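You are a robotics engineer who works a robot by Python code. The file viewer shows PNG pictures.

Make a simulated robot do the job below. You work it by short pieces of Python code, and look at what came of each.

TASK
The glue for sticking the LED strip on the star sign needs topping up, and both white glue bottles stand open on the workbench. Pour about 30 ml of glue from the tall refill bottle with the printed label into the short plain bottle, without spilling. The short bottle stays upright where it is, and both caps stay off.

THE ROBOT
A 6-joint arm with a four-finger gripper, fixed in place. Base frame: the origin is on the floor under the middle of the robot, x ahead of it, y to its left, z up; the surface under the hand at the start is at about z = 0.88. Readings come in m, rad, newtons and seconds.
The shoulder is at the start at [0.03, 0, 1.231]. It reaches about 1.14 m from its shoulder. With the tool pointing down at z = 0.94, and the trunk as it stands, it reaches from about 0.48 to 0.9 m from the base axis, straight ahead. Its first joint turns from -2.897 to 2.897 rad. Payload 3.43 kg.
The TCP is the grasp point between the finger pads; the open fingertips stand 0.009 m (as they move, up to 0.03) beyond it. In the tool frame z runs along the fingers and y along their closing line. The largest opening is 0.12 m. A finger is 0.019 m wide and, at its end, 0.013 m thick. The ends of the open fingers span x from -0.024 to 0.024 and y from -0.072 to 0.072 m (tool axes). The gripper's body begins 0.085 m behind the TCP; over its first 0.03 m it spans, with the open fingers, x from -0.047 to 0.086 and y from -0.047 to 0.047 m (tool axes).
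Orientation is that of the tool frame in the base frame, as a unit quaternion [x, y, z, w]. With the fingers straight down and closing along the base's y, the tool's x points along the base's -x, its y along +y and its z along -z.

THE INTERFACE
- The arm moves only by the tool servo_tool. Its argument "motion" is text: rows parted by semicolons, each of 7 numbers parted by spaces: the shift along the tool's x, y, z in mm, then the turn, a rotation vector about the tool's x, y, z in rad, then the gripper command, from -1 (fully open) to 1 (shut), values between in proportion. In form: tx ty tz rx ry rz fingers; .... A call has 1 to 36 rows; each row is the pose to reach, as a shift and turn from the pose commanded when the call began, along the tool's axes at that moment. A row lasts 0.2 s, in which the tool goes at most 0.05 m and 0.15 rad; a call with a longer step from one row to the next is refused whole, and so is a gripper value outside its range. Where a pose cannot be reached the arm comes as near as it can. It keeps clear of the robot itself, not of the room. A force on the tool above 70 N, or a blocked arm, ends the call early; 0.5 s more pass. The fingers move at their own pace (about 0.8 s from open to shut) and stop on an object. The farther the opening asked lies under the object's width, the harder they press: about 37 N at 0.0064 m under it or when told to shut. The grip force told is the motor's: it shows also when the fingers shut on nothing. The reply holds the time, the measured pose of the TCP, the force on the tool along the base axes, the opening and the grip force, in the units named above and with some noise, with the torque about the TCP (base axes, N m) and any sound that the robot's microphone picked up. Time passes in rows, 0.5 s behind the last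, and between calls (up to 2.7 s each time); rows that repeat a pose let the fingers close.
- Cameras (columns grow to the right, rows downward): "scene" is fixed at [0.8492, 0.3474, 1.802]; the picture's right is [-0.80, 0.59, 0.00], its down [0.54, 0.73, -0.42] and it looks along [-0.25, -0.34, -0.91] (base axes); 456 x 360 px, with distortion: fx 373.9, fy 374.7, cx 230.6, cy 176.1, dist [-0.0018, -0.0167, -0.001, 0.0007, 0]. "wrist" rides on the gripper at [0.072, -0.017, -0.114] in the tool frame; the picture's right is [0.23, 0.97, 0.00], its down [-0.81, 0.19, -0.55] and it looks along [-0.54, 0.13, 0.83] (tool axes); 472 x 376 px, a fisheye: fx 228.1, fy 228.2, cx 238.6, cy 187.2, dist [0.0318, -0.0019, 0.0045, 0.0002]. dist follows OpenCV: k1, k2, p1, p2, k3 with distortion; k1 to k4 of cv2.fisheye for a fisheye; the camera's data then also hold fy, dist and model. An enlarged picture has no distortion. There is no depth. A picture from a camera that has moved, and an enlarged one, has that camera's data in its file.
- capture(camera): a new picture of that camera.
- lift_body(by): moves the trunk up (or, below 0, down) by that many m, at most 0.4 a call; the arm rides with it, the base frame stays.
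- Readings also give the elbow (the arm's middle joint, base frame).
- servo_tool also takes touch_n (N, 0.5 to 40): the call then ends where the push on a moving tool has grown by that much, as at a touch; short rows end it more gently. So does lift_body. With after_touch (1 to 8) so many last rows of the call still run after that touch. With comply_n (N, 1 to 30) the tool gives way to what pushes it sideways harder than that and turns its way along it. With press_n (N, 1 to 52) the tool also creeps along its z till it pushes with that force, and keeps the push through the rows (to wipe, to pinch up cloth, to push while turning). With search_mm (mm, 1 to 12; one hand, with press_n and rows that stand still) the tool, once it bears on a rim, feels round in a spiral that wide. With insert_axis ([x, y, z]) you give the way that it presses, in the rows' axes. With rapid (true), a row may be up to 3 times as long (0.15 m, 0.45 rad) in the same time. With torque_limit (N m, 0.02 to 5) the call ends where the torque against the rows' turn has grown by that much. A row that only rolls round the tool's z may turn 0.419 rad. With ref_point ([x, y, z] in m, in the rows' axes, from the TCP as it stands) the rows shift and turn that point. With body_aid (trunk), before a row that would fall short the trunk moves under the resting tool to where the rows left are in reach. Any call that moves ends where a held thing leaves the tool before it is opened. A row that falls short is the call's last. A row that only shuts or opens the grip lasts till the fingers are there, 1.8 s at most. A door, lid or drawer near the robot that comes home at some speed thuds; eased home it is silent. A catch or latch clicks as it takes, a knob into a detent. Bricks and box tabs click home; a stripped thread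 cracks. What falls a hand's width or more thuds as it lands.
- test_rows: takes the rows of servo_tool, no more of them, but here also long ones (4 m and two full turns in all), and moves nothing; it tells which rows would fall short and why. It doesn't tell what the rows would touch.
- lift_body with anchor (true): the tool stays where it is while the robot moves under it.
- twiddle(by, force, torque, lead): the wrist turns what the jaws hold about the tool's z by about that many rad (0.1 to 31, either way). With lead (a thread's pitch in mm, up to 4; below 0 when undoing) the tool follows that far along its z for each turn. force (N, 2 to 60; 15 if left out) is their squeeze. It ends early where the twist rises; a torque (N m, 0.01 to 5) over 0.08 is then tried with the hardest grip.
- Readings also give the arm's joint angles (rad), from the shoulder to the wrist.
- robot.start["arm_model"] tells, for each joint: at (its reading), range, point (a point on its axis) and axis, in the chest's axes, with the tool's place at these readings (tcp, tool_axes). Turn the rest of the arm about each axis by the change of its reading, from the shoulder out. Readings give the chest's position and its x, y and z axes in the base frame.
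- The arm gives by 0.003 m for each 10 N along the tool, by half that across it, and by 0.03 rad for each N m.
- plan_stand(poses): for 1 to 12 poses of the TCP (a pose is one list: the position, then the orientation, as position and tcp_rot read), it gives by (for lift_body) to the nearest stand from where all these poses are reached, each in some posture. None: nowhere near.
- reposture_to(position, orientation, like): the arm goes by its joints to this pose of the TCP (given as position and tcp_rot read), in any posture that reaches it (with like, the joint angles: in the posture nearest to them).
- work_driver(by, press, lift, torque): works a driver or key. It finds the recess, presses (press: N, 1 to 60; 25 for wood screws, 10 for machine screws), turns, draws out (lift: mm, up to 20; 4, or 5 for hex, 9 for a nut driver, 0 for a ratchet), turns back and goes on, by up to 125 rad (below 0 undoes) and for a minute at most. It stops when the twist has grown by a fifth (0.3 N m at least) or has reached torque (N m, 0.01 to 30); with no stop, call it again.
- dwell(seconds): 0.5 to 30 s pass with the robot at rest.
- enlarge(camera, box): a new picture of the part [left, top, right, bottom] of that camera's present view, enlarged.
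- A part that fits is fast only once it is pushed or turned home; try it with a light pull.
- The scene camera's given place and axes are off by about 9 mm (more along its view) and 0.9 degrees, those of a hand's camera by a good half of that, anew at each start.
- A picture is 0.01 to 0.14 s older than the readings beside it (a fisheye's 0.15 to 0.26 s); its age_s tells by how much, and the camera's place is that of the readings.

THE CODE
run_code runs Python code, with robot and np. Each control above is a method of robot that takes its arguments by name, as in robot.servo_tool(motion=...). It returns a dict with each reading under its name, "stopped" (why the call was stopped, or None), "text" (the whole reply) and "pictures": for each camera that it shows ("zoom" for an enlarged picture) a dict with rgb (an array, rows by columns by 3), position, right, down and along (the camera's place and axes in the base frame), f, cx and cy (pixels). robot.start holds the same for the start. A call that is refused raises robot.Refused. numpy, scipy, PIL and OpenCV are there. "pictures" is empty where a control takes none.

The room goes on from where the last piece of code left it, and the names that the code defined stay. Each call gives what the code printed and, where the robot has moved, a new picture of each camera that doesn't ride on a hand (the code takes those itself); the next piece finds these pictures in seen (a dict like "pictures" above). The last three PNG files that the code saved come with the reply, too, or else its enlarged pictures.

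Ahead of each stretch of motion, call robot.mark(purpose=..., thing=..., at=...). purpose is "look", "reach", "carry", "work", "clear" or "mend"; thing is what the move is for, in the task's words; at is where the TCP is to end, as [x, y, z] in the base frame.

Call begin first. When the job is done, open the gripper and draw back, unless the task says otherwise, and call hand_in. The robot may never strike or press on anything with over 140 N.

Request:
begin()

```text
The code runs in /workdir/runs/start0.
clock: 0.0
position: [0.5032, 0.2152, 1.3093]
tcp_rot: [0.0, 1.0, -0.001, -0.001]
ft_force: [-1.2, -0.1, -0.2]
moment: [0.0, 0.02, 0.0]
width: 0.1194
gripper_force: 0.0
joint angles: [-0.426, 0.103, 0.0, 1.808, 0.0, 1.569, 0.426]
elbow: [0.0648, 0.0165, 1.645]
trunk travel left (down, up): [-0.217, 0.323]
chest position: [0.0023, 0.0011, 1.2303]
chest axes: [[1.0, 0.0002, -0.0021], [-0.0002, 1.0, -0.0014], [0.0021, 0.0014, 1.0]]
at 0 s; pictures: scene
```

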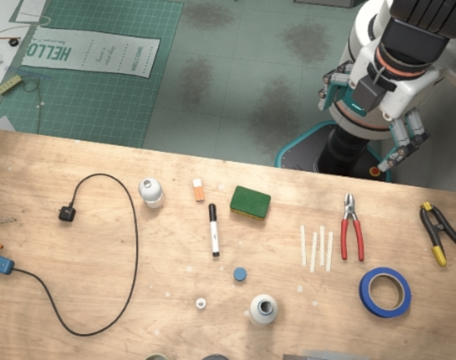

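```python
from PIL import Image
import cv2, json
print({k:(v if k not in('pictures',) else None) for k,v in robot.start.items()})
p=robot.start['pictures']['scene']
print({k:v for k,v in p.items() if k!='rgb'})
w=robot.capture(camera='wrist')
print(w['text'])
pw=w['pictures']['wrist']
print({k:v for k,v in pw.items() if k!='rgb'})
Image.fromarray(pw['rgb']).resize((944,752)).save('w0.png')
z1=robot.enlarge(camera='scene',box=[120,165,190,220])
Image.fromarray(z1['pictures']['zoom']['rgb']).save('z1.png')
z2=robot.enlarge(camera='scene',box=[228,280,298,335])
Image.fromarray(z2['pictures']['zoom']['rgb']).save('z2.png')
print({k:v for k,v in z1['pictures']['zoom'].items() if k!='rgb'}, z1['pictures']['zoom']['rgb'].shape)
```

```text
{'stopped': None, 'text': 'clock: 0.0\nposition: [0.5032, 0.2152, 1.3093]\ntcp_rot: [0.0, 1.0, -0.001, -0.001]\nft_force: [-1.2, -0.1, -0.2]\nmoment: [0.0, 0.02, 0.0]\nwidth: 0.1194\ngripper_force: 0.0\njoint angles: [-0.426, 0.103, 0.0, 1.808, 0.0, 1.569, 0.426]\nelbow: [0.0648, 0.0165, 1.645]\ntrunk travel left (down, up): [-0.217, 0.323]\nchest position: [0.0023, 0.0011, 1.2303]\nchest axes: [[1.0, 0.0002, -0.0021], [-0.0002, 1.0, -0.0014], [0.0021, 0.0014, 1.0]]', 'clock': 0.0, 'position': [0.5032, 0.2152, 1.3093], 'tcp_rot': [0.0, 1.0, -0.001, -0.001], 'ft_force': [-1.2, -0.1, -0.2], 'moment': [0.0, 0.02, 0.0], 'width': 0.1194, 'gripper_force': 0.0, 'joint angles': [-0.426, 0.103, 0.0, 1.808, 0.0, 1.569, 0.426], 'elbow': [0.0648, 0.0165, 1.645], 'trunk travel left (down, up)': [-0.217, 0.323], 'chest position': [0.0023, 0.0011, 1.2303], 'chest axes': [[1.0, 0.0002, -0.0021], [-0.0002, 1.0, -0.0014], [0.0021, 0.0014, 1.0]], 'pictures': None, 'arm_model': {'at': [-0.42569, 0.10245, 0.0, 1.80746, -0.00017, 1.56957, 0.42551], 'range': [[-2.86234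, 2.86234], [-0.90757, 1.46608], [0.0, 0.0], [0.48869, 2.9147], [-2.86234, 2.86234], [-2.00713, 2.00713], [-3.00197, 3.00197]], 'point': [[0.0278, -0.0015, -0.1742], [0.0274, -0.0017, 0.0008], [0.0387, 0.0034, 0.125], [0.0652, 0.0153, 0.4147], [0.4054, 0.1695, 0.3257], [0.4965, 0.2108, 0.3259], [0.4967, 0.211, 0.2609]], 'axis': [[0.0021, 0.0014, -1.0], [0.0, 0.0, 0.0], [0.0, 0.0, 0.0], [0.0, 0.0, 0.0], [0.9108, 0.413, 0.0025], [-0.413, 0.9107, 0.0002], [0.0033, 0.0018, -1.0]], 'slides': [False, False, False, False, False, False, False], 'tcp': [0.4973, 0.2113, 0.0829], 'tool_axes': [[-1.0, -0.0003, -0.0033], [-0.0003, 1.0, 0.0018], [0.0033, 0.0018, -1.0]]}}
{'position': array([0.8492, 0.3474, 1.802 ]), 'right': array([-0.8041,  0.5945,  0.    ]), 'down': array([ 0.54  ,  0.7303, -0.4184]), 'along': array([-0.2488, -0.3364, -0.9083]), 'f': 373.9, 'cx': 230.6, 'cy': 176.1, 'fy': 374.7, 'dist': array([-0.0018, -0.0167, -0.001 ,  0.0007,  0.    ]), 'model': 'radial', 'age_s': 0.052}
taken
{'position': array([0.4319, 0.1971, 1.4234]), 'right': array([-0.2315,  0.9728, -0.    ]), 'down': array([0.8114, 0.1931, 0.5517]), 'along': array([ 0.5366,  0.1277, -0.8341]), 'f': 228.1, 'cx': 238.6, 'cy': 187.2, 'fy': 228.2, 'dist': array([ 0.0318, -0.0019,  0.0045,  0.0002]), 'model': 'fisheye', 'age_s': 0.23}
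{'position': array([0.8492, 0.3474, 1.802 ]), 'right': array([-0.8041,  0.5945,  0.    ]), 'down': array([ 0.54  ,  0.7303, -0.4184]), 'along': array([-0.2488, -0.3364, -0.9083]), 'f': 2428.8, 'cx': 719.5, 'cy': 73.0, 'age_s': 0.052} (360, 456, 3)
at 0 s; pictures: w0.png, z1.png, z2.png
```

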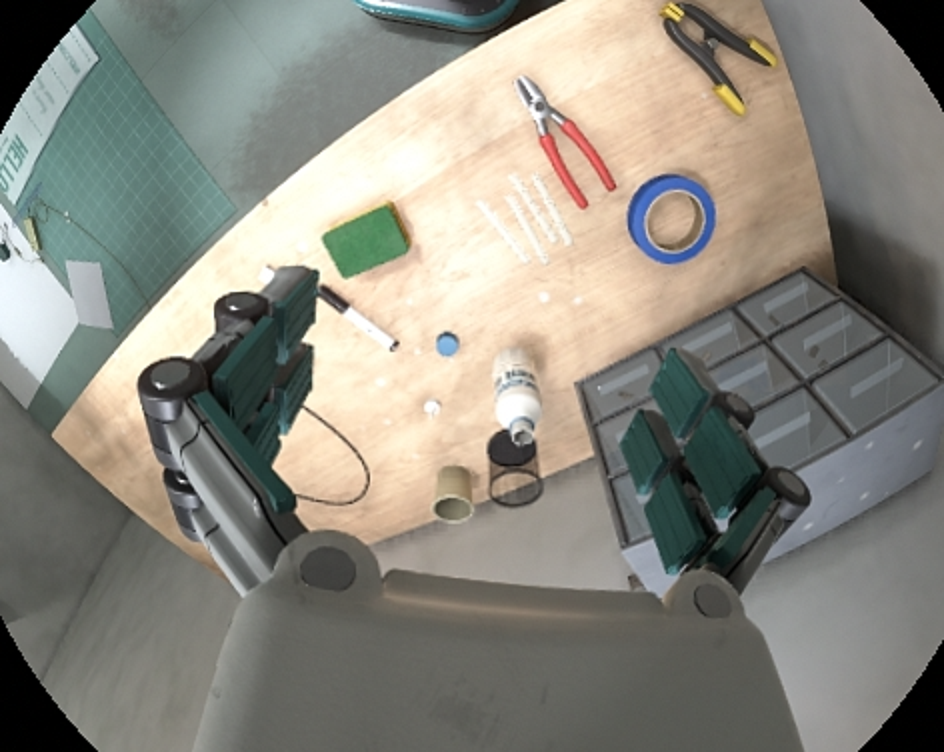

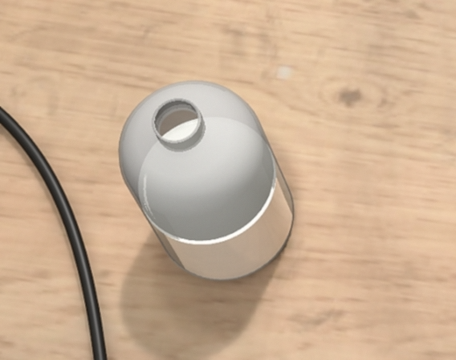

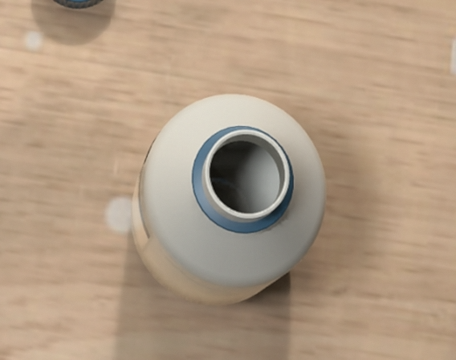

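```python
from scipy.spatial.transform import Rotation as Rot
def Z(cam,box,name=None,scale=2):
    r=robot.enlarge(camera=cam,box=box)['pictures']['zoom']
    if name:
        im=Image.fromarray(r['rgb']); im.resize((im.width*scale,im.height*scale),Image.BICUBIC).save(name)
    return r
zw=Z('wrist',[225,165,295,230],'a.png')
print({k:v for k,v in zw.items() if k!='rgb'},zw['rgb'].shape)
zs=Z('scene',[0,0,456,360],'b.png')
print({k:v for k,v in zs.items() if k!='rgb'})
zs2=Z('scene',[110,150,376,360],'c.png')
```

```text
{'position': array([0.4319, 0.1971, 1.4234]), 'right': array([-0.2315,  0.9728, -0.    ]), 'down': array([0.8114, 0.1931, 0.5517]), 'along': array([ 0.5366,  0.1277, -0.8341]), 'f': 1498.2, 'cx': 90.1, 'cy': 165.9, 'age_s': 0.23} (472, 472, 3)
{'position': array([0.8492, 0.3474, 1.802 ]), 'right': array([-0.8041,  0.5945,  0.    ]), 'down': array([ 0.54  ,  0.7303, -0.4184]), 'along': array([-0.2488, -0.3364, -0.9083]), 'f': 370.7, 'cx': 230.9, 'cy': 175.4, 'age_s': 0.052}
at 0 s; pictures: a.png, b.png, c.png
```

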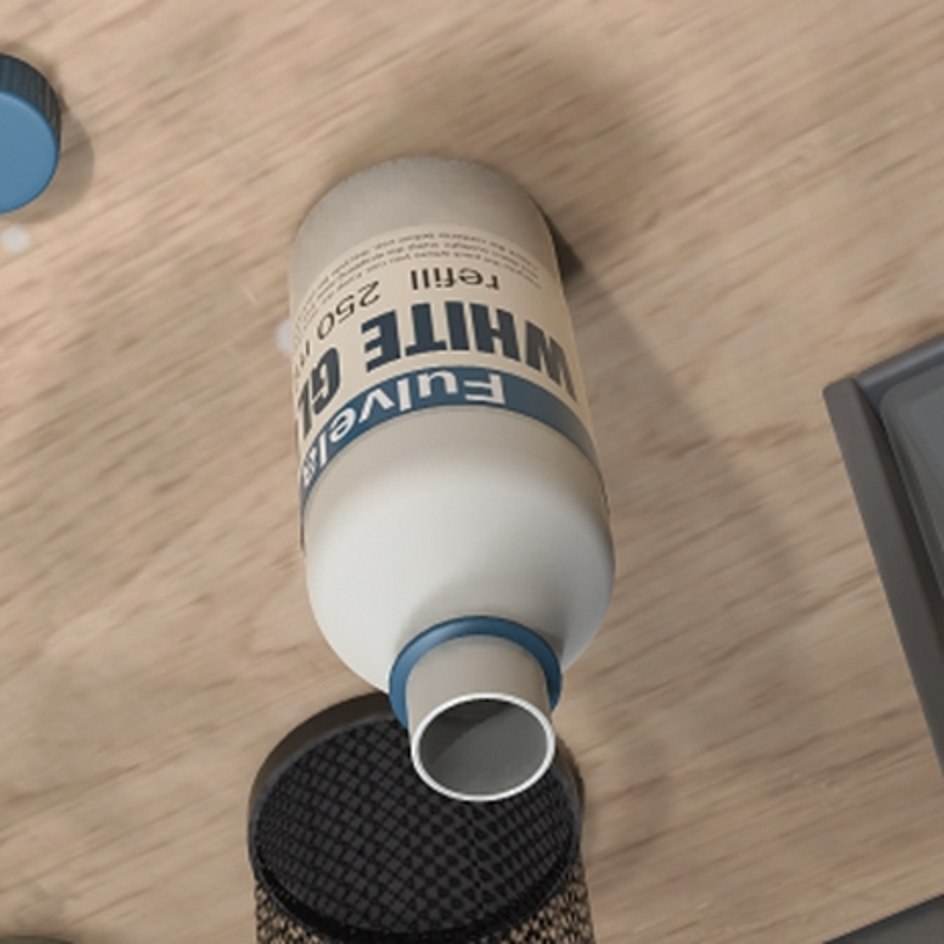

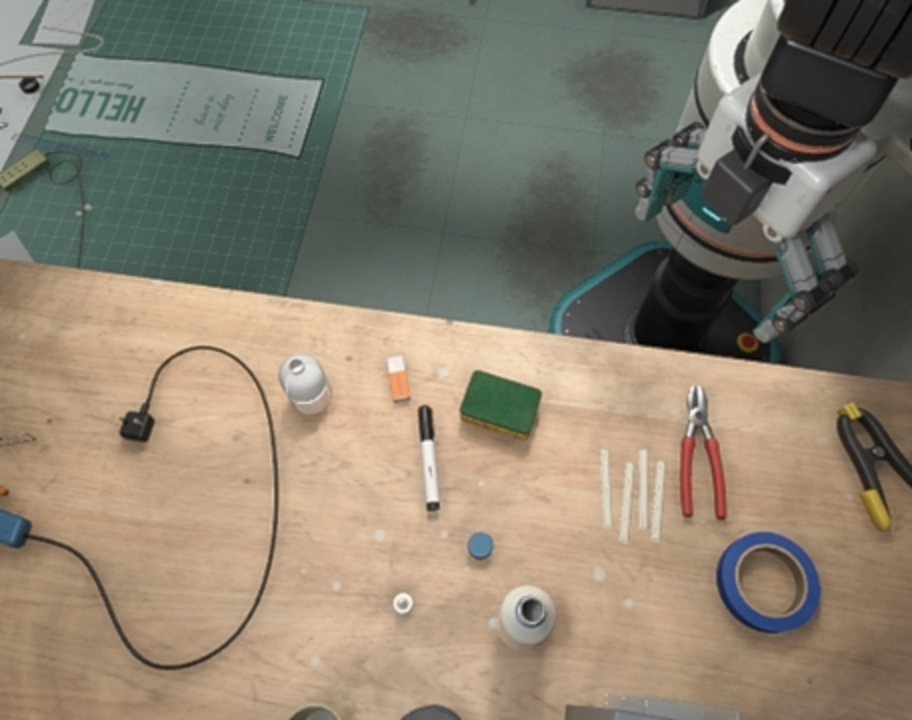

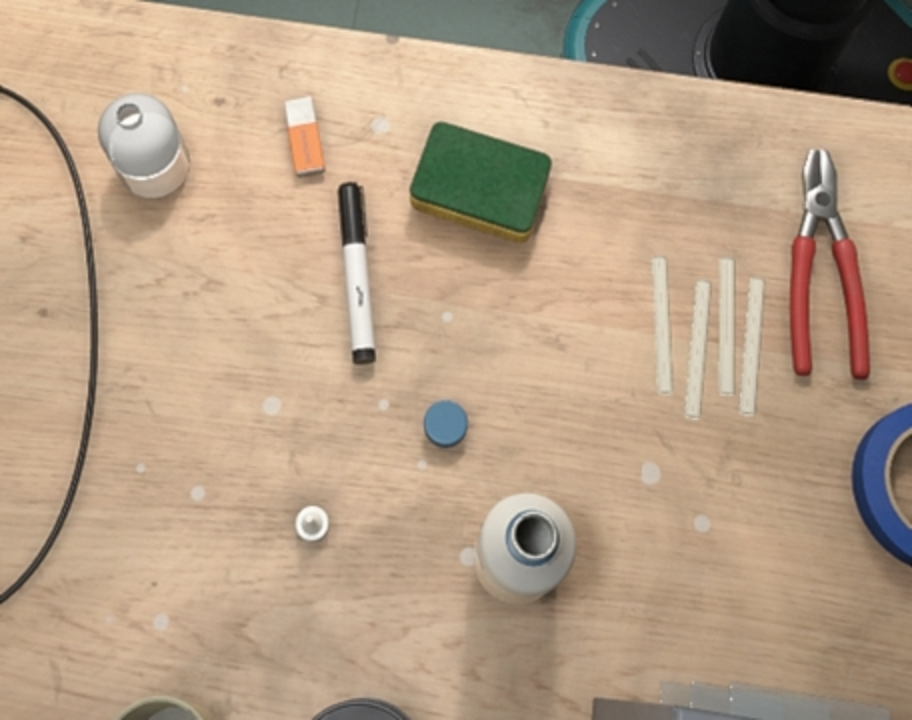

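```python
def ray(c,u,v):
    x=(u-c['cx'])/c['f']; y=(v-c['cy'])/c.get('fy',c['f'])
    if c.get('model')=='fisheye':
        K=np.array([[c['f'],0,c['cx']],[0,c['fy'],c['cy']],[0,0,1]])
        x,y=cv2.fisheye.undistortPoints(np.array([[[u,v]]],float),K,np.array(c['dist'],float))[0,0]
    elif c.get('model')=='radial':
        K=np.array([[c['f'],0,c['cx']],[0,c['fy'],c['cy']],[0,0,1]])
        x,y=cv2.undistortPoints(np.array([[[u,v]]],float),K,np.array(c['dist'],float))[0,0]
    d=x*np.array(c['right'])+y*np.array(c['down'])+np.array(c['along'])
    return np.array(c['position']),d/np.linalg.norm(d)
def onz(c,u,v,z):
    o,d=ray(c,u,v); return o+d*(z-o[2])/d[2]
def tri(*rs):
    A=np.zeros((3,3));b=np.zeros(3)
    for o,d in rs:
        M=np.eye(3)-np.outer(d,d);A+=M;b+=M@o
    P=np.linalg.solve(A,b)
    return P,[np.linalg.norm(np.cross(P-o,d)) for o,d in rs]
def proj(c,P):
    q=np.array(P)-np.array(c['position'])
    x,y,z=q@np.array(c['right']),q@np.array(c['down']),q@np.array(c['along'])
    if c.get('model')=='fisheye':
        r=np.hypot(x,y);th=np.arctan2(r,z);k=c['dist']
        thd=th*(1+k[0]*th**2+k[1]*th**4+k[2]*th**6+k[3]*th**8)
        return np.stack([c['cx']+c['f']*thd*x/r,c['cy']+c['fy']*thd*y/r],-1)
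    return np.stack([c['cx']+c['f']*x/z,c['cy']+c.get('fy',c['f'])*y/z],-1)
np.set_printoptions(precision=4,suppress=True)
Z1=z1['pictures']['zoom'];Z2=z2['pictures']['zoom']
h=lambda u,v:((u+.5)/2-.5,(v+.5)/2-.5)
print('tall mouth',tri(ray(Z2,247.5,175),ray(zw,*h(483.5,746.5))))
print('blue cap',tri(ray(zs2,*h(445,422)),ray(pw,*h(447,345))))
print('pen end',tri(ray(zs2,*h(364,358)),ray(pw,*h(395,347))))
print('red1',tri(ray(zs2,*h(803,372)),ray(pw,*h(583,205))))
print('red2',tri(ray(zs2,*h(861,376)),ray(pw,*h(611,188))))
print('spot',tri(ray(zs2,*h(651,473)),ray(pw,*h(544,297))))
print('spot',tri(ray(zs2,*h(702,523)),ray(pw,*h(577.5,300))))
print('spot',tri(ray(zs2,*h(272,405)),ray(pw,*h(380,382))))
for z in (0.88,0.9,0.96,0.98,1.0):
    print(z,'short mouth',onz(Z1,178,121,z),'base',onz(Z1,228,218,z))
for uv in [(0,258),(456,322),(911,382)]: print('edge',onz(zs,*h(*uv),0.88))
```

```text
tall mouth (array([0.7508, 0.3277, 1.0363]), [np.float64(0.0016151998490192372), np.float64(0.0016151998490194109)])
blue cap (array([0.7354, 0.2284, 0.8932]), [np.float64(0.0012370915798210122), np.float64(0.0012370915798210712)])
pen end (array([0.7546, 0.1591, 0.8935]), [np.float64(0.00022706392949270698), np.float64(0.00022706392949275523)])
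red1 (array([0.5105, 0.3487, 0.8895]), [np.float64(0.004908346063336266), np.float64(0.004908346063336197)])
red2 (array([0.4803, 0.375 , 0.8906]), [np.float64(0.005452009717670719), np.float64(0.005452009717670658)])
spot (array([0.641 , 0.3383, 0.8832]), [np.float64(0.003256410790731878), np.float64(0.0032564107907319295)])
spot (array([0.6345, 0.3839, 0.8809]), [np.float64(0.0037761375841644474), np.float64(0.003776137584164406)])
spot (array([0.8257, 0.1447, 0.8812]), [np.float64(0.0005068420205093143), np.float64(0.0005068420205092722)])
0.88 short mouth [ 0.79   -0.1098  0.88  ] base [ 0.796  -0.0607  0.88  ]
0.9 short mouth [ 0.7913 -0.0999  0.9   ] base [ 0.7972 -0.0519  0.9   ]
0.96 short mouth [ 0.7951 -0.0701  0.96  ] base [ 0.8006 -0.0253  0.96  ]
0.98 short mouth [ 0.7964 -0.0602  0.98  ] base [ 0.8018 -0.0164  0.98  ]
1.0 short mouth [ 0.7977 -0.0503  1.    ] base [ 0.8029 -0.0076  1.    ]
edge [ 1.0482 -0.5136  0.88  ]
edge [ 0.577  -0.0355  0.88  ]
edge [0.1389 0.4008 0.88  ]
at 0 s; pictures: none, as the robot has not moved
```

```python
zw2=Z('wrist',[190,130,350,290],'a.png')
zs3=Z('scene',[130,260,380,360],'b.png')
zs4=Z('scene',[245,292,283,322],'c.png')
print('mesh cup base',onz(pw,*h(512,448),0.883),'olive base',onz(pw,*h(454,480),0.883))
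print('cab base corner',onz(pw,*h(576,383),0.883),onz(pw,*h(806,268),0.883))
for z in (1.0,1.05,1.1,1.15,1.2): print(z,'cab top',onz(pw,*h(623,548),z),onz(zs,*h(566,706),z),'mesh top',onz(pw,*h(516,486),z))
print('white cap',onz(zs2,*h(312,523),0.89),'sponge',onz(zs2,*h(481,178),0.91),'tape',onz(zs,*h(768,582),0.9))
```

```text
mesh cup base [0.9036 0.366  0.883 ] olive base [0.9984 0.2903 0.883 ]
cab base corner [0.7601 0.4225 0.883 ] [0.4882 0.7006 0.883 ]
1.0 cab top [0.9818 0.5744 1.    ] [0.7747 0.417  1.    ] mesh top [0.8682 0.3544 1.    ]
1.05 cab top [0.9169 0.5299 1.05  ] [0.7794 0.4126 1.05  ] mesh top [0.8167 0.3358 1.05  ]
1.1 cab top [0.8519 0.4853 1.1   ] [0.784  0.4083 1.1   ] mesh top [0.7652 0.3173 1.1   ]
1.15 cab top [0.787  0.4407 1.15  ] [0.7887 0.404  1.15  ] mesh top [0.7136 0.2987 1.15  ]
1.2 cab top [0.722  0.3962 1.2   ] [0.7933 0.3996 1.2   ] mesh top [0.6621 0.2801 1.2   ]
white cap [0.8481 0.2293 0.89  ] sponge [0.6079 0.105  0.91  ] tape [0.4911 0.4655 0.9   ]
at 0 s; pictures: a.png, b.png, c.png
```

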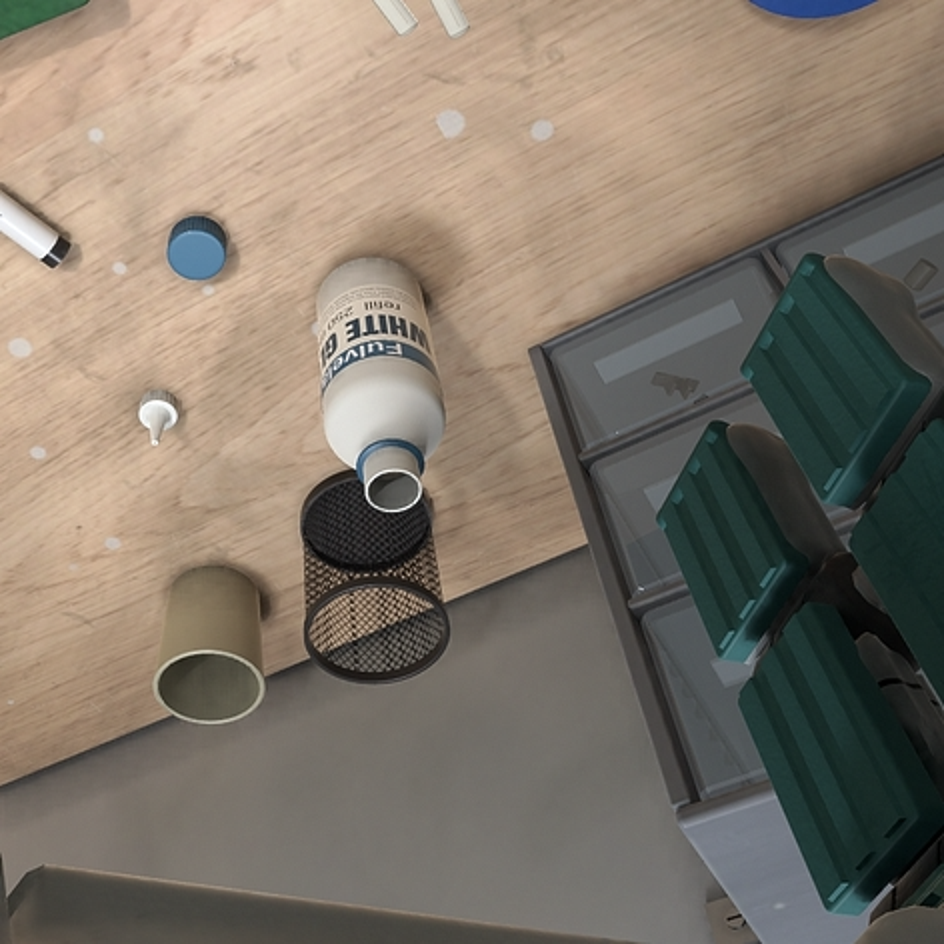

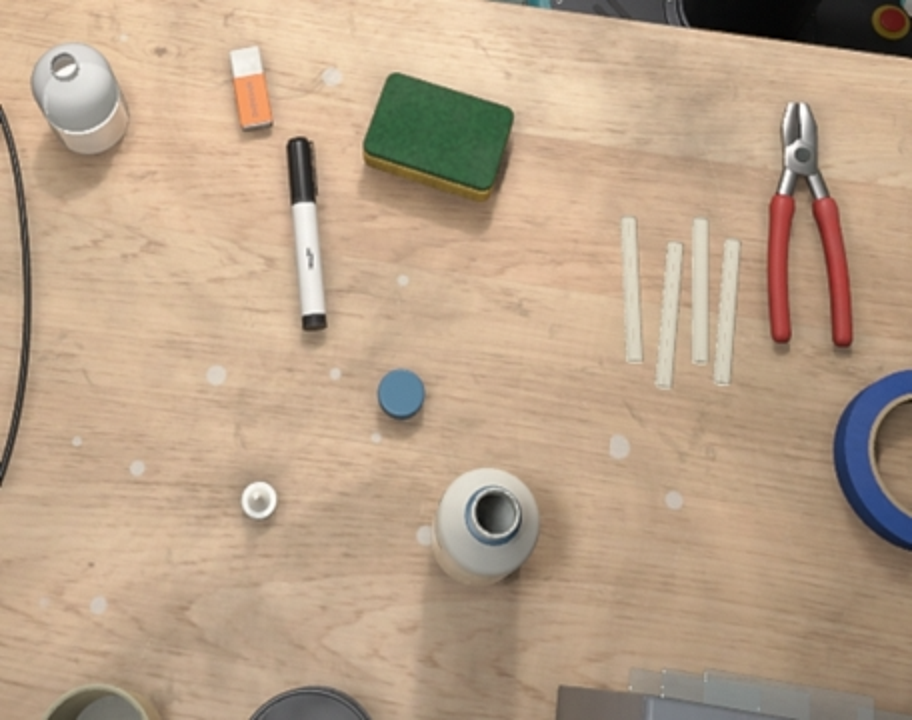

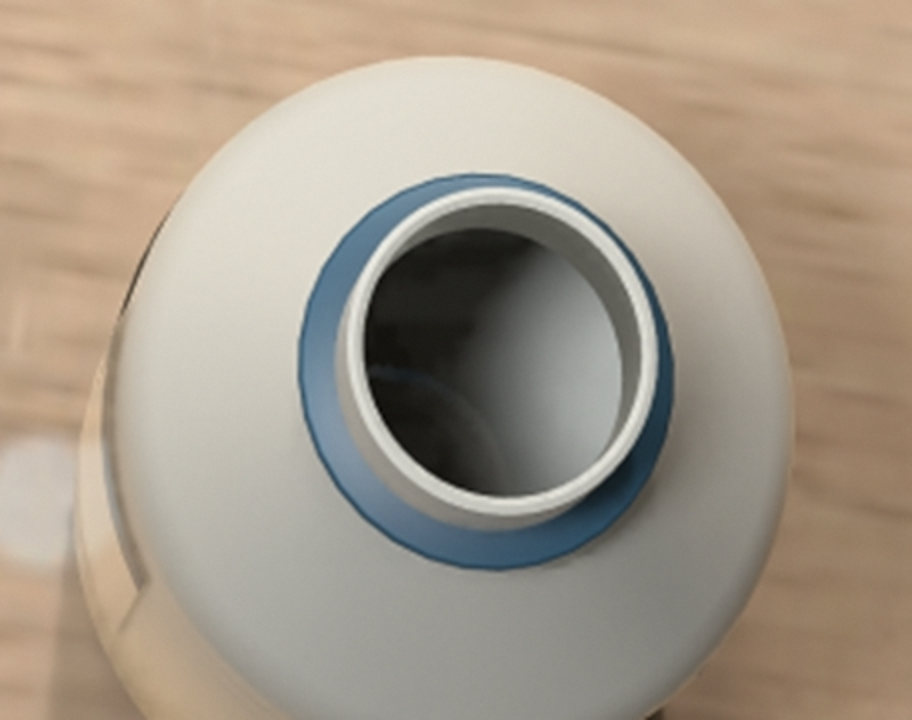

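```python
from scipy.optimize import least_squares
from scipy.spatial.transform import Slerp
am=robot.start['arm_model']
AX=np.array(am['axis'],float);PT=np.array(am['point']);Q0=np.array(am['at']);RG=np.array(am['range'])
AX[1]=AX[5];AX[3]=AX[5];AX[2]=[0,0,1]
AX/=np.linalg.norm(AX,axis=1)[:,None]
CH=np.array(robot.start['chest position'])
def fk(q,full=False):
    R=np.eye(3);t=np.zeros(3);pts=[]
    for i in range(7):
        pts.append(R@PT[i]+t+CH)
        Ri=Rot.from_rotvec(AX[i]*(q[i]-Q0[i])).as_matrix()
        t=t+R@(PT[i]-Ri@PT[i]);R=R@Ri
    P=R@np.array(am['tcp'])+t+CH;M=R@np.array(am['tool_axes']).T
    return (P,M,pts) if full else (P,M)
def ik(P,M,q):
    idx=[0,1,3,4,5,6]
    def f(x):
        qq=np.zeros(7);qq[idx]=x;p,m=fk(qq)
        return np.r_[(p-P)*3,Rot.from_matrix(m@M.T).as_rotvec()]
    s=least_squares(f,np.array(q)[idx]);qq=np.zeros(7);qq[idx]=s.x
    return qq,s.cost
def Rside(a,pitch):
    a=np.radians(a);p=np.radians(pitch)
    z=np.array([np.cos(a)*np.cos(p),np.sin(a)*np.cos(p),-np.sin(p)])
    y=np.array([np.sin(a),-np.cos(a),0]);x=np.cross(y,z)
    return np.stack([x,y,z],1)
def hd(a): a=np.radians(a);return np.array([np.cos(a),np.sin(a),0])
P0=np.array(robot.start['position']);R0=Rot.from_quat(robot.start['tcp_rot']).as_matrix()
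for a in (50,65,80):
    Rg=Rside(a,15);Pg=np.array([0.751,0.328,0.96]);Pp=Pg-0.11*Rg[:,2]
    sl=Slerp([0,1],Rot.from_matrix([R0,Rg]));q=Q0.copy()
    print('heading',a,'turn',np.degrees(Rot.from_matrix(Rg@R0.T).magnitude()))
    for s in np.linspace(0,1,21):
        q,c=ik(P0+(Pp-P0)*s,sl(s).as_matrix(),q)
        if round(s*20)%5==0:print('  ',s,q.round(2),round(c,6))
    q,c=ik(Pg,Rg,q);print('  grasp',q.round(2),fk(q,True)[2][5])
    for ap in (65,80,90):
        qq=q.copy()
        for th in (0,30,60,90,110):
            Rt=Rot.from_rotvec(hd(ap)*np.radians(th)).as_matrix()
            P=np.array([0.796,-0.061,1.0+(0.08 if th<40 else 0)])-Rt@np.array([0,0,0.078])
            qq,c=ik(P,Rt@Rside(ap,15),qq)
            if a==65: print('     pour',ap,th,P,qq.round(2),round(c,6),fk(qq,True)[2][5])
```

```text
heading 50 turn 140.85604019361494
   0.0 [-0.43  0.12  0.    1.8  -0.    1.57  0.43] 0.0
   0.25 [-0.24  0.26  0.    1.85  0.4   1.38  0.64] 0.0
   0.5 [-0.11  0.42  0.    1.94  0.85  1.14  0.72] 0.0
   0.75 [-0.07  0.63  0.    2.02  1.44  0.95  0.64] 0.0
   1.0 [-0.13  0.88  0.    2.02  2.18  0.92  0.49] 0.0
  grasp [-0.26  1.03  0.    1.76  2.24  0.79  0.54] [0.6001 0.1482 1.0229]
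heading 65 turn 129.56170159461135
   0.0 [-0.43  0.12  0.    1.8  -0.    1.57  0.43] 0.0
   0.25 [-0.24  0.3   0.    1.79  0.38  1.45  0.61] 0.0
   0.5 [-0.1   0.5   0.    1.81  0.77  1.29  0.71] 0.0
   0.75 [-0.03  0.72  0.    1.83  1.22  1.15  0.74] 0.0
   1.0 [-0.03  0.96  0.    1.82  1.76  1.07  0.72] 0.0
  grasp [-0.18  1.09  0.    1.63  1.85  0.96  0.77] [0.6518 0.1153 1.0229]
     pour 65 0 [ 0.796 -0.061  1.002] [0.39 1.14 0.   1.36 1.38 1.39 1.  ] 0.0 [ 0.6968 -0.2737  1.0649]
     pour 65 30 [ 0.7607 -0.0445  1.0125] [0.39 1.13 0.   1.39 1.33 1.51 1.5 ] 0.0 [ 0.6899 -0.2705  1.0669]
     pour 65 60 [ 0.7348 -0.0325  0.961 ] [0.39 1.26 0.   1.33 1.35 1.63 1.94] 0.0 [ 0.6849 -0.2682  0.9924]
     pour 65 90 [ 0.7253 -0.028   1.    ] [0.39 1.24 0.   1.35 1.43 1.74 2.45] 0.0 [ 0.6831 -0.2673  0.9999]
     pour 65 110 [ 0.7296 -0.03    1.0267] [0.39 1.23 0.   1.35 1.51 1.78 2.81] 0.0 [ 0.6839 -0.2677  1.0051]
     pour 80 0 [ 0.796 -0.061  1.002] [0.38 1.27 0.   1.1  1.24 1.63 1.07] 0.0 [ 0.7552 -0.2922  1.0648]
     pour 80 30 [ 0.7576 -0.0542  1.0125] [0.38 1.25 0.   1.14 1.21 1.76 1.56] 0.0 [ 0.7478 -0.2909  1.0669]
     pour 80 60 [ 0.7295 -0.0493  0.961 ] [0.39 1.38 0.   1.07 1.22 1.87 2.01] 0.0 [ 0.7423 -0.2899  0.9924]
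     pour 80 90 [ 0.7192 -0.0475  1.    ] [0.39 1.36 0.   1.09 1.31 1.97 2.55] 0.0 [ 0.7403 -0.2895  0.9999]
     pour 80 110 [ 0.7238 -0.0483  1.0267] [0.39 1.35 0.   1.09 1.41 2.01 2.93] 0.0 [ 0.7412 -0.2897  1.0051]
     pour 90 0 [ 0.796 -0.061  1.002] [0.37 1.38 0.   0.89 1.19 1.81 1.12] 0.0 [ 0.796  -0.2957  1.0648]
     pour 90 30 [ 0.757  -0.061   1.0125] [0.37 1.35 0.   0.93 1.15 1.94 1.6 ] 0.0 [ 0.7884 -0.2957  1.0669]
     pour 90 60 [ 0.7285 -0.061   0.961 ] [0.37 1.48 0.   0.85 1.17 2.05 2.07] 0.0 [ 0.7829 -0.2957  0.9924]
     pour 90 90 [ 0.718 -0.061  1.   ] [0.37 1.46 0.   0.88 1.27 2.14 2.63] 0.0 [ 0.7808 -0.2957  0.9999]
     pour 90 110 [ 0.7227 -0.061   1.0267] [0.37 1.45 0.   0.88 1.38 2.17 3.03] 0.0 [ 0.7818 -0.2957  1.0051]
heading 80 turn 118.68803928795803
   0.0 [-0.43  0.12  0.    1.8  -0.    1.57  0.43] 0.0
   0.25 [-0.24  0.34  0.    1.73  0.35  1.51  0.57] 0.0
   0.5 [-0.11  0.58  0.    1.68  0.7   1.44  0.7 ] 0.0
   0.75 [-0.02  0.83  0.    1.63  1.07  1.36  0.8 ] 0.0
   1.0 [0.01 1.07 0.   1.56 1.47 1.28 0.89] 0.0
  grasp [-0.14  1.17  0.    1.44  1.56  1.16  0.92] [0.7102 0.0968 1.0229]
at 0 s; pictures: none, as the robot has not moved
```

```python
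cmdP=P0.copy();cmdR=R0.copy();LOG=[]
def rows(poses,g):
    gs=g if hasattr(g,'__len__') else [g]*len(poses)
    out=[]
    for (P,M),gg in zip(poses,gs):
        t=cmdR.T@(P-cmdP)*1000;r=Rot.from_matrix(cmdR.T@M).as_rotvec()
        out.append('%.2f %.2f %.2f %.5f %.5f %.5f %.3f'%(*t,*r,gg))
    return '; '.join(out)
def go(poses,g,quiet=False,**kw):
    global cmdP,cmdR,last
    r=robot.servo_tool(motion=rows(poses,g),**kw);last=r;LOG.append({k:v for k,v in r.items() if k!='pictures'})
    if r['stopped']:
        print('STOPPED',r['stopped']);cmdP=np.array(r['position']);cmdR=Rot.from_quat(r['tcp_rot']).as_matrix()
    else: cmdP,cmdR=poses[-1][0].copy(),poses[-1][1].copy()
    if not quiet:
        print(r['text']);print('err mm',(np.array(r['position'])-cmdP)*1000,'rot',(Rot.from_quat(r['tcp_rot'])*Rot.from_matrix(cmdR).inv()).as_rotvec())
    return r
def ease(n,a=0.25):
    t=np.linspace(0,1,2001);v=np.clip(np.minimum(t,1-t)/a,0,1);v=np.sin(v*np.pi/2)**2;s=np.cumsum(v);s=(s-s[0])/(s[-1]-s[0])
    return np.interp(np.arange(1,n+1)/n,t,s)
def bez(pts,s):
    p=[np.array(x,float) for x in pts]
    while len(p)>1:p=[a+(b-a)*s for a,b in zip(p,p[1:])]
    return p[0]
def steps(poses):
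    ps=[(cmdP,cmdR)]+poses
    return max(np.linalg.norm(b[0]-a[0]) for a,b in zip(ps,ps[1:])),max(Rot.from_matrix(b[1]@a[1].T).magnitude() for a,b in zip(ps,ps[1:]))
HEAD=65
Rg=Rside(HEAD,15);Pg=np.array([0.751,0.328,0.96]);Pp=Pg-0.095*Rg[:,2]
sl=Slerp([0,1],Rot.from_matrix([cmdR,Rg]))
path=[(bez([cmdP,cmdP+[0.07,-0.02,-0.12],Pp-0.07*Rg[:,2]+[0,0,0.04],Pp],s),sl(s).as_matrix()) for s in ease(22,0.2)]
print(steps(path))
for P,M in path[10:]:
    tips=[P+M@np.array([x,y,0.01]) for x in(-.024,.024) for y in(-.072,.072)]
    print(P,min(np.hypot(*(t-Pg)[:2]) for t in tips).round(3),min(t[2] for t in tips).round(3))
print(robot.test_rows(motion=rows(path,-1))['text'])
```

```text
(np.float64(0.025760695971897698), 0.1284817203018389)
[0.6233 0.1995 1.1236] 0.113 1.077
[0.6367 0.2007 1.1039] 0.102 1.056
[0.6496 0.2028 1.0848] 0.096 1.037
[0.6617 0.2057 1.0667] 0.093 1.02
[0.6731 0.2097 1.0495] 0.094 1.005
[0.6835 0.2147 1.0334] 0.096 0.991
[0.6929 0.2209 1.0185] 0.1 0.98
[0.701  0.2283 1.005 ] 0.103 0.97
[0.7072 0.2359 0.9943] 0.104 0.964
[0.7107 0.2417 0.9877] 0.105 0.96
[0.712  0.2444 0.985 ] 0.105 0.959
[0.7122 0.2448 0.9846] 0.105 0.959
every row is in reach
at 0 s; pictures: scene
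```

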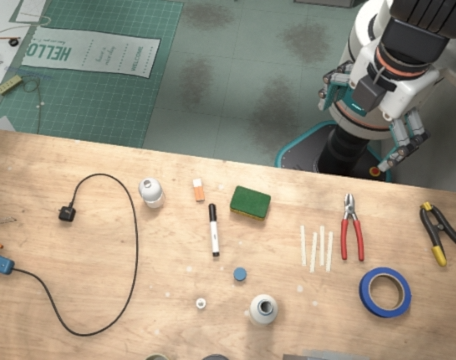

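```python
print(proj(pw,[0.796,-0.061,0.93]))
W0=[Z('wrist',b) for b in ([160,130,240,210],[220,110,300,190],[170,170,250,250],[120,80,220,180])]
S0=[Z('scene',b) for b in ([120,165,190,220],[133,172,170,212],[170,250,260,320],[240,250,330,320],[140,270,230,340],[170,170,260,240],[90,150,220,250])]
robot.mark(purpose='reach',thing='tall refill bottle',at=Pg.tolist())
r=go(path+[path[-1]]*2,-1)
pw1=robot.capture(camera='wrist')['pictures']['wrist']
Image.fromarray(pw1['rgb']).resize((944,752),Image.BICUBIC).save('a.png')
```

```text
[116.9761 177.5429]
clock: 5.7
position: [0.7116, 0.243, 0.9876]
tcp_rot: [0.668, 0.427, 0.514, -0.327]
ft_force: [-0.1, -0.4, -0.1]
mean force: [-0.19, 0.04, 0.22]
moment: [0.02, -0.03, -0.02]
width: 0.1194
gripper_force: 0.0
joint angles: [-0.051, 1.096, 0.0, 2.852, 1.281, 1.103, 1.7]
elbow: [0.4029, 0.018, 1.4196]
joints allow a turn about the tool's z of: [1.222, -4.712]
trunk travel left (down, up): [-0.217, 0.323]
chest position: [0.0047, 0.0017, 1.231]
chest axes: [[1.0, 0.0, -0.0037], [0.0, 1.0, -0.0009], [0.0037, 0.0009, 1.0]]
err mm [-0.6193 -1.8345  3.0122] rot [ 0.0003 -0.0025  0.0015]
at 6 s; pictures: scene, a.png
```

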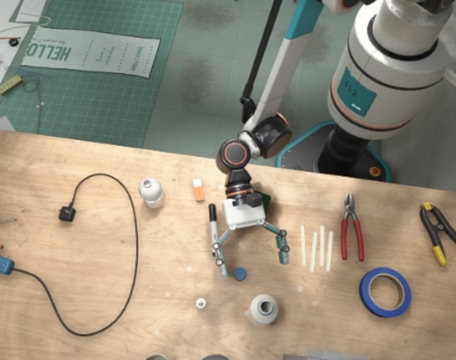

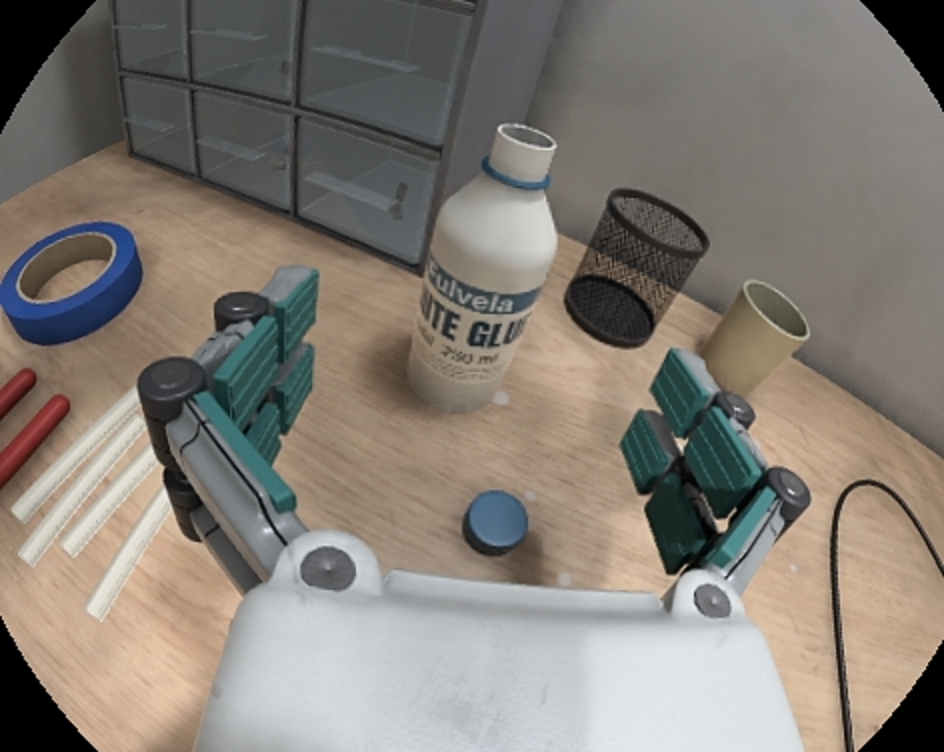

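```python
T1=(np.array(last['position']),Rot.from_quat(last['tcp_rot']).as_matrix())
w1a=Z('wrist',[160,50,320,215],'a.png')
w1b=Z('wrist',[232,52,290,110],'b.png')
w1c=Z('wrist',[200,180,330,310],'c.png')
for c in (pw1,w1a): print({k:v for k,v in c.items() if k!='rgb'})
def fk(q,full=False,ch=None):
    ch=CH if ch is None else ch
    d=np.array(q)-Q0
    seq=[(AX[0],PT[0],d[0]),(AX[1],PT[1],d[1]),(AX[1],PT[3],d[3]-d[1]),(AX[1],PT[4],-d[3]),(AX[4],PT[4],d[4]),(AX[5],PT[5],d[5]),(AX[6],PT[6],d[6])]
    R=np.eye(3);t=np.zeros(3);pts=[]
    for ax,pt,a in seq:
        pts.append(R@pt+t+ch)
        Ri=Rot.from_rotvec(ax*a).as_matrix()
        t=t+R@(pt-Ri@pt);R=R@Ri
    P=R@np.array(am['tcp'])+t+ch;M=R@np.array(am['tool_axes']).T
    return (P,M,pts) if full else (P,M)
print(fk(last['joint angles'])[0],Rot.from_matrix(fk(last['joint angles'])[1]).as_quat())
```

```text
{'position': array([0.6588, 0.1663, 1.0849]), 'right': array([ 0.9074, -0.3544,  0.2262]), 'down': array([-0.1353, -0.7557, -0.6407]), 'along': array([ 0.398 ,  0.5508, -0.7336]), 'f': 228.1, 'cx': 238.6, 'cy': 187.2, 'fy': 228.2, 'dist': array([ 0.0318, -0.0019,  0.0045,  0.0002]), 'model': 'fisheye', 'age_s': 0.23}
{'position': array([0.6588, 0.1663, 1.0849]), 'right': array([ 0.9074, -0.3544,  0.2262]), 'down': array([-0.1353, -0.7557, -0.6407]), 'along': array([ 0.398 ,  0.5508, -0.7336]), 'f': 565.2, 'cx': 231.4, 'cy': 400.0, 'age_s': 0.23}
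[0.708  0.2424 0.9932] [ 0.6659  0.4279  0.5161 -0.3273]
at 6 s; pictures: a.png, b.png, c.png
```

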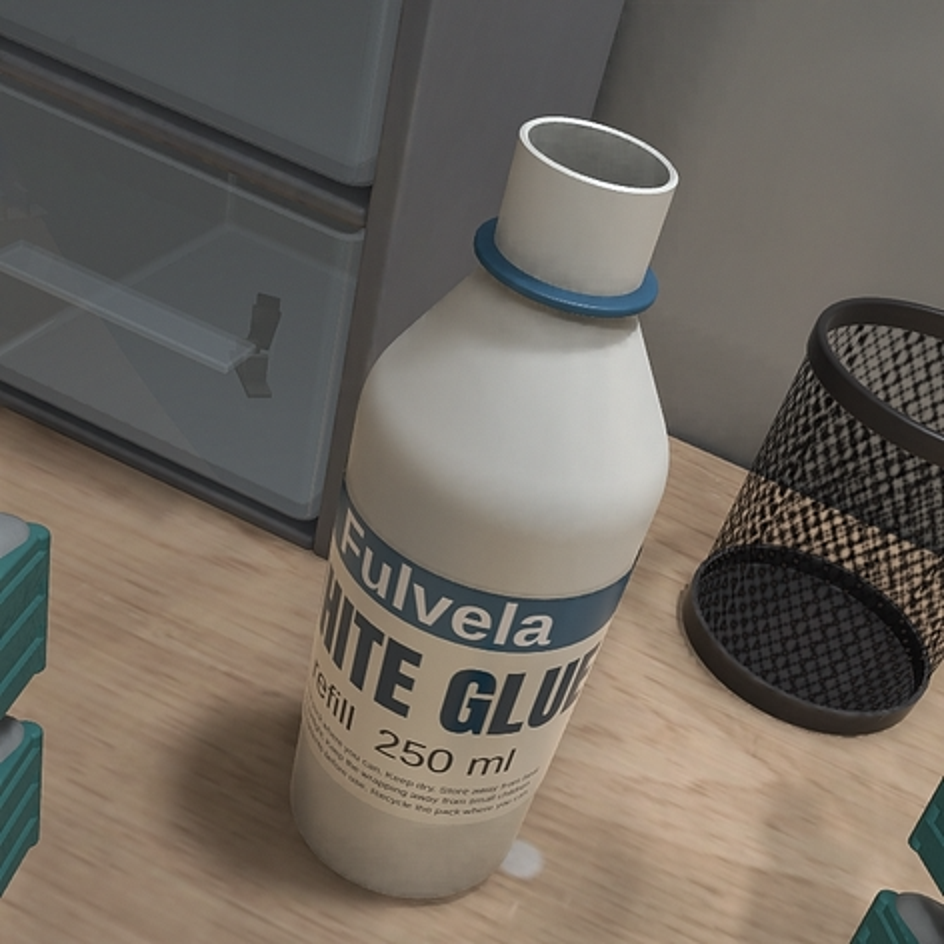

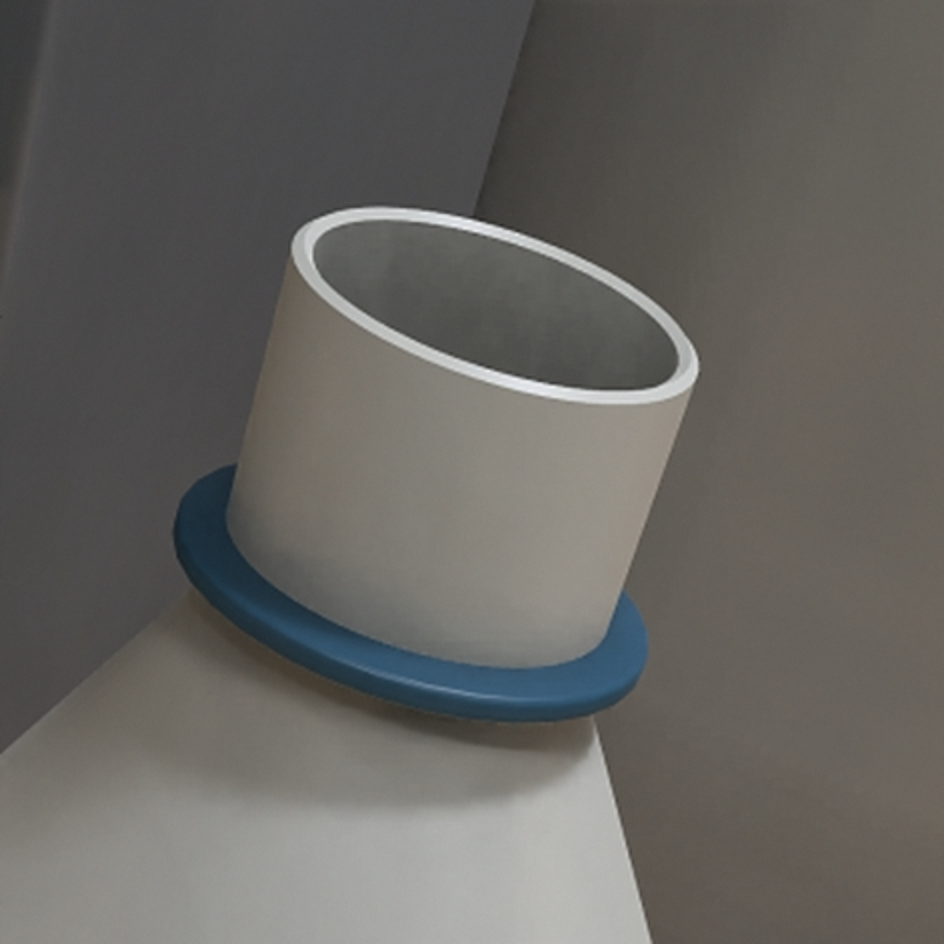

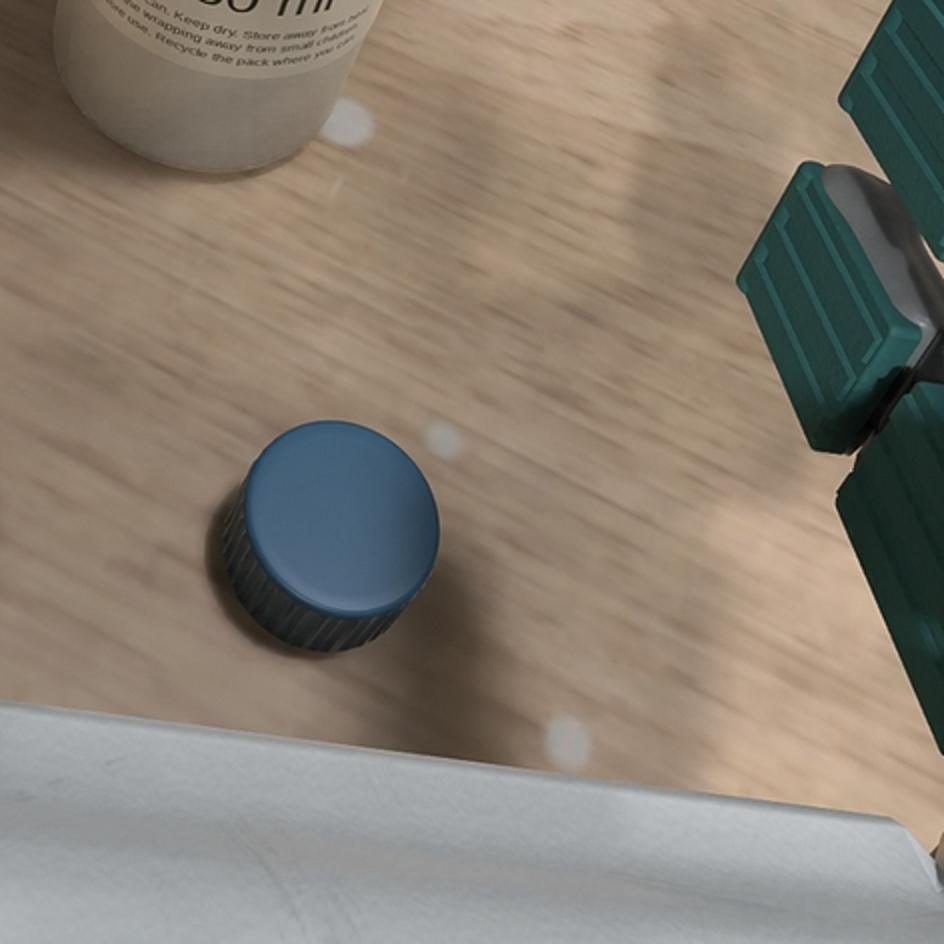

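```python
def camR(c): return np.stack([c['right'],c['down'],c['along']],1).astype(float)
def corr(c,d):
    M=camR(c);U,_,V=np.linalg.svd(M);M=U@V
    M2=M@Rot.from_rotvec(d[3:6]).as_matrix();o=dict(c)
    o['position']=np.array(c['position'])+M@d[:3];o['right'],o['down'],o['along']=M2.T
    return o
OBS=[]
def ob(name,kind,c,u,v,s=1.0): OBS.append((name,kind,c,np.array(h(u,v)),s))
for n,uv in dict(A=(651,473),B=(702,523),C=(272,405),D=(383.5,405),E=(422,465),F=(198,493),G=(161,621),H=(447,317),cap=(445.5,422)).items(): ob(n,'s',zs2,*uv,0.5)
for n,uv in dict(A=(451,124),B=(542,130),C=(20,347),D=(119.5,268),E=(208.5,290),F=(38,453),G=(113,543),H=(96,135),cap=(196,253)).items(): ob(n,'w',zw2,*uv,0.7)
ob('mouth','s',zs4,502,350,2);ob('mouth','w',zw,483.5,746.5,1.5);ob('mouth','w',w1b,496,301,4)
ob('D','w',w1c,568,742,1.5);ob('E','w',w1c,443,440,1.5);ob('cap','w',w1c,341,516,1.5);ob('C','w',pw1,793,568,0.7)
def BA():
    names=sorted({o[0] for o in OBS})
    init=[tri(*[ray(o[2],*o[3]) for o in OBS if o[0]==n])[0] for n in names]
    def f(x):
        ds,dw,zt=x[:6],x[6:12],x[12];L=dict(zip(names,x[13:].reshape(-1,3)))
        res=[ds[:3]/[0.005,0.005,0.008],ds[3:]/0.009,dw[:3]/0.003,dw[3:]/0.005,[(zt-0.88)/0.005]]
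        for n,k,c,uv,s in OBS: res.append((proj(corr(c,ds if k=='s' else dw),L[n])-uv)/s)
        res.append([(L[n][2]-zt)/0.0002 for n in names if len(n)==1])
        return np.concatenate(res)
    s=least_squares(f,np.r_[np.zeros(12),0.88,np.ravel(init)],x_scale=0.01)
    cov=np.linalg.inv(s.jac.T@s.jac);sd=np.sqrt(np.diag(cov))
    print('cost',s.cost,'n',len(s.fun),'\nds',s.x[:6],sd[:6],'\ndw',s.x[6:12],sd[6:12],'\nzt',s.x[12],sd[12])
    return s.x[:6],s.x[6:12],s.x[12],dict(zip(names,s.x[13:].reshape(-1,3)))
DS,DW,ZT,LM=BA();print(LM)
def circ(C,r,n=np.array([0,0,1.]),N=120):
    a=np.cross(n,[0.3,0.9,0.1]);a/=np.linalg.norm(a);b=np.cross(n,a);t=np.linspace(0,2*np.pi,N)[:,None]
    return np.array(C)+r*(np.cos(t)*a+np.sin(t)*b)
def prof(c,uvs,C):
    out=[]
    for uv in uvs:
        o,d=ray(c,*h(*uv));t=((C[:2]-o[:2])@d[:2])/(d[:2]@d[:2]);p=o+t*d
        out.append((round((p[2]-ZT)*1000,1),round(float(np.cross(d[:2]/np.linalg.norm(d[:2]),p[:2]-C[:2]))*1000,1)))
    return [(float(a),b) for a,b in out]
c=corr(w1a,DW)
print(prof(c,[(519,135),(497,235),(474,245),(476,272),(383,352),(358,400),(346,480),(318,630),(291,790)],LM['mouth']))
print(prof(c,[(678,180),(642,283),(658,290),(640,320),(664,420),(666,475),(640,560),(580,705),(508,850)],LM['mouth']))
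print('base front',onz(c,*h(400,897),ZT))
cs=corr(Z1,DS)
print('short base near edge',onz(cs,*h(240,278),ZT))
for z in (0.97,0.98,0.99): print(onz(cs,178,121,z))
```

```text
cost 1675.694138947281 n 71 
ds [-0.0307  0.0258  0.0056  0.0437  0.0343  0.0098] [0.0031 0.0039 0.0034 0.0047 0.0042 0.0042] 
dw [ 0.0029 -0.0062 -0.0032 -0.021  -0.0203  0.0318] [0.0014 0.0015 0.0025 0.0034 0.0031 0.0039] 
zt 0.9098846955491394 0.002536320100061855
{'A': array([0.6422, 0.3279, 0.9099]), 'B': array([0.6371, 0.3717, 0.9099]), 'C': array([0.8284, 0.1375, 0.911 ]), 'D': array([0.75  , 0.1854, 0.9096]), 'E': array([0.7539, 0.229 , 0.9094]), 'F': array([0.8879, 0.1541, 0.9098]), 'G': array([0.9502, 0.2052, 0.9098]), 'H': array([0.6821, 0.1624, 0.9098]), 'cap': array([0.7298, 0.2198, 0.9153]), 'mouth': array([0.7537, 0.3162, 1.0365])}
[(123.4, 11.3), (109.5, 11.4), (107.4, 14.5), (103.5, 13.4), (88.2, 25.6), (79.3, 28.5), (63.5, 28.7), (27.8, 30.3), (-22.4, 31.8)]
[(123.5, -11.9), (108.5, -11.5), (108.3, -14.1), (103.1, -12.9), (89.3, -21.7), (80.4, -25.1), (62.9, -26.3), (25.1, -25.6), (-27.2, -22.0)]
base front [0.7303 0.2793 0.9099]
short base near edge [ 0.7994 -0.1167  0.9099]
[ 0.7844 -0.0782  0.97  ]
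[ 0.7856 -0.073   0.98  ]
[ 0.7869 -0.0678  0.99  ]
at 6 s; pictures: none, as the robot has not moved
```

```python
print(onz(pw1,*h(793,568),0.881),onz(zs2,*h(141,468),0.881))
OBS.pop()
DS,DW,ZT,LM=BA();print(LM)
c=corr(w1a,DW)
print(prof(c,[(519,135),(497,235),(474,245),(476,272),(383,352),(358,400),(346,480),(318,630),(291,790)],LM['mouth']))
print(prof(c,[(678,180),(642,283),(658,290),(640,320),(664,420),(666,475),(640,560),(580,705),(508,850)],LM['mouth']))
print('base front',onz(c,*h(400,897),ZT))
cs=corr(Z1,DS)
print('short base near edge',onz(cs,250,274,ZT))
for z in (0.97,0.98,0.99): print(onz(cs,178,121,z))
```

```text
[0.9175 0.1295 0.881 ] [0.9234 0.1269 0.881 ]
cost 4.928169952656862 n 69 
ds [-0.0021  0.0046  0.0053 -0.0011 -0.0063 -0.0016] [0.0031 0.0039 0.0035 0.0047 0.0042 0.0042] 
dw [-0.0013 -0.0014 -0.0039 -0.0015  0.      0.0005] [0.0014 0.0016 0.0025 0.0033 0.0031 0.0039] 
zt 0.871460879154193 0.002913871218706654
{'A': array([0.6464, 0.3388, 0.8715]), 'B': array([0.6394, 0.3848, 0.8715]), 'C': array([0.8336, 0.1429, 0.8715]), 'D': array([0.7691, 0.1898, 0.8714]), 'E': array([0.7715, 0.2397, 0.8714]), 'F': array([0.9086, 0.1627, 0.8715]), 'G': array([0.9724, 0.2181, 0.8715]), 'H': array([0.6942, 0.1655, 0.8715]), 'cap': array([0.7423, 0.2277, 0.8857]), 'mouth': array([0.7567, 0.3272, 1.0298])}
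[(157.5, 12.4), (142.6, 12.0), (140.2, 15.2), (136.0, 13.9), (119.1, 26.4), (109.3, 29.2), (92.4, 28.8), (54.2, 29.2), (0.9, 28.9)]
[(158.4, -12.7), (142.4, -12.7), (142.3, -15.6), (136.8, -14.5), (122.4, -24.3), (113.2, -28.3), (95.0, -30.1), (55.7, -30.5), (2.1, -28.2)]
base front [0.747  0.3023 0.8715]
short base near edge [ 0.8102 -0.0377  0.8715]
[ 0.8046 -0.0638  0.97  ]
[ 0.8051 -0.0588  0.98  ]
[ 0.8057 -0.0538  0.99  ]
at 6 s; pictures: none, as the robot has not moved
```

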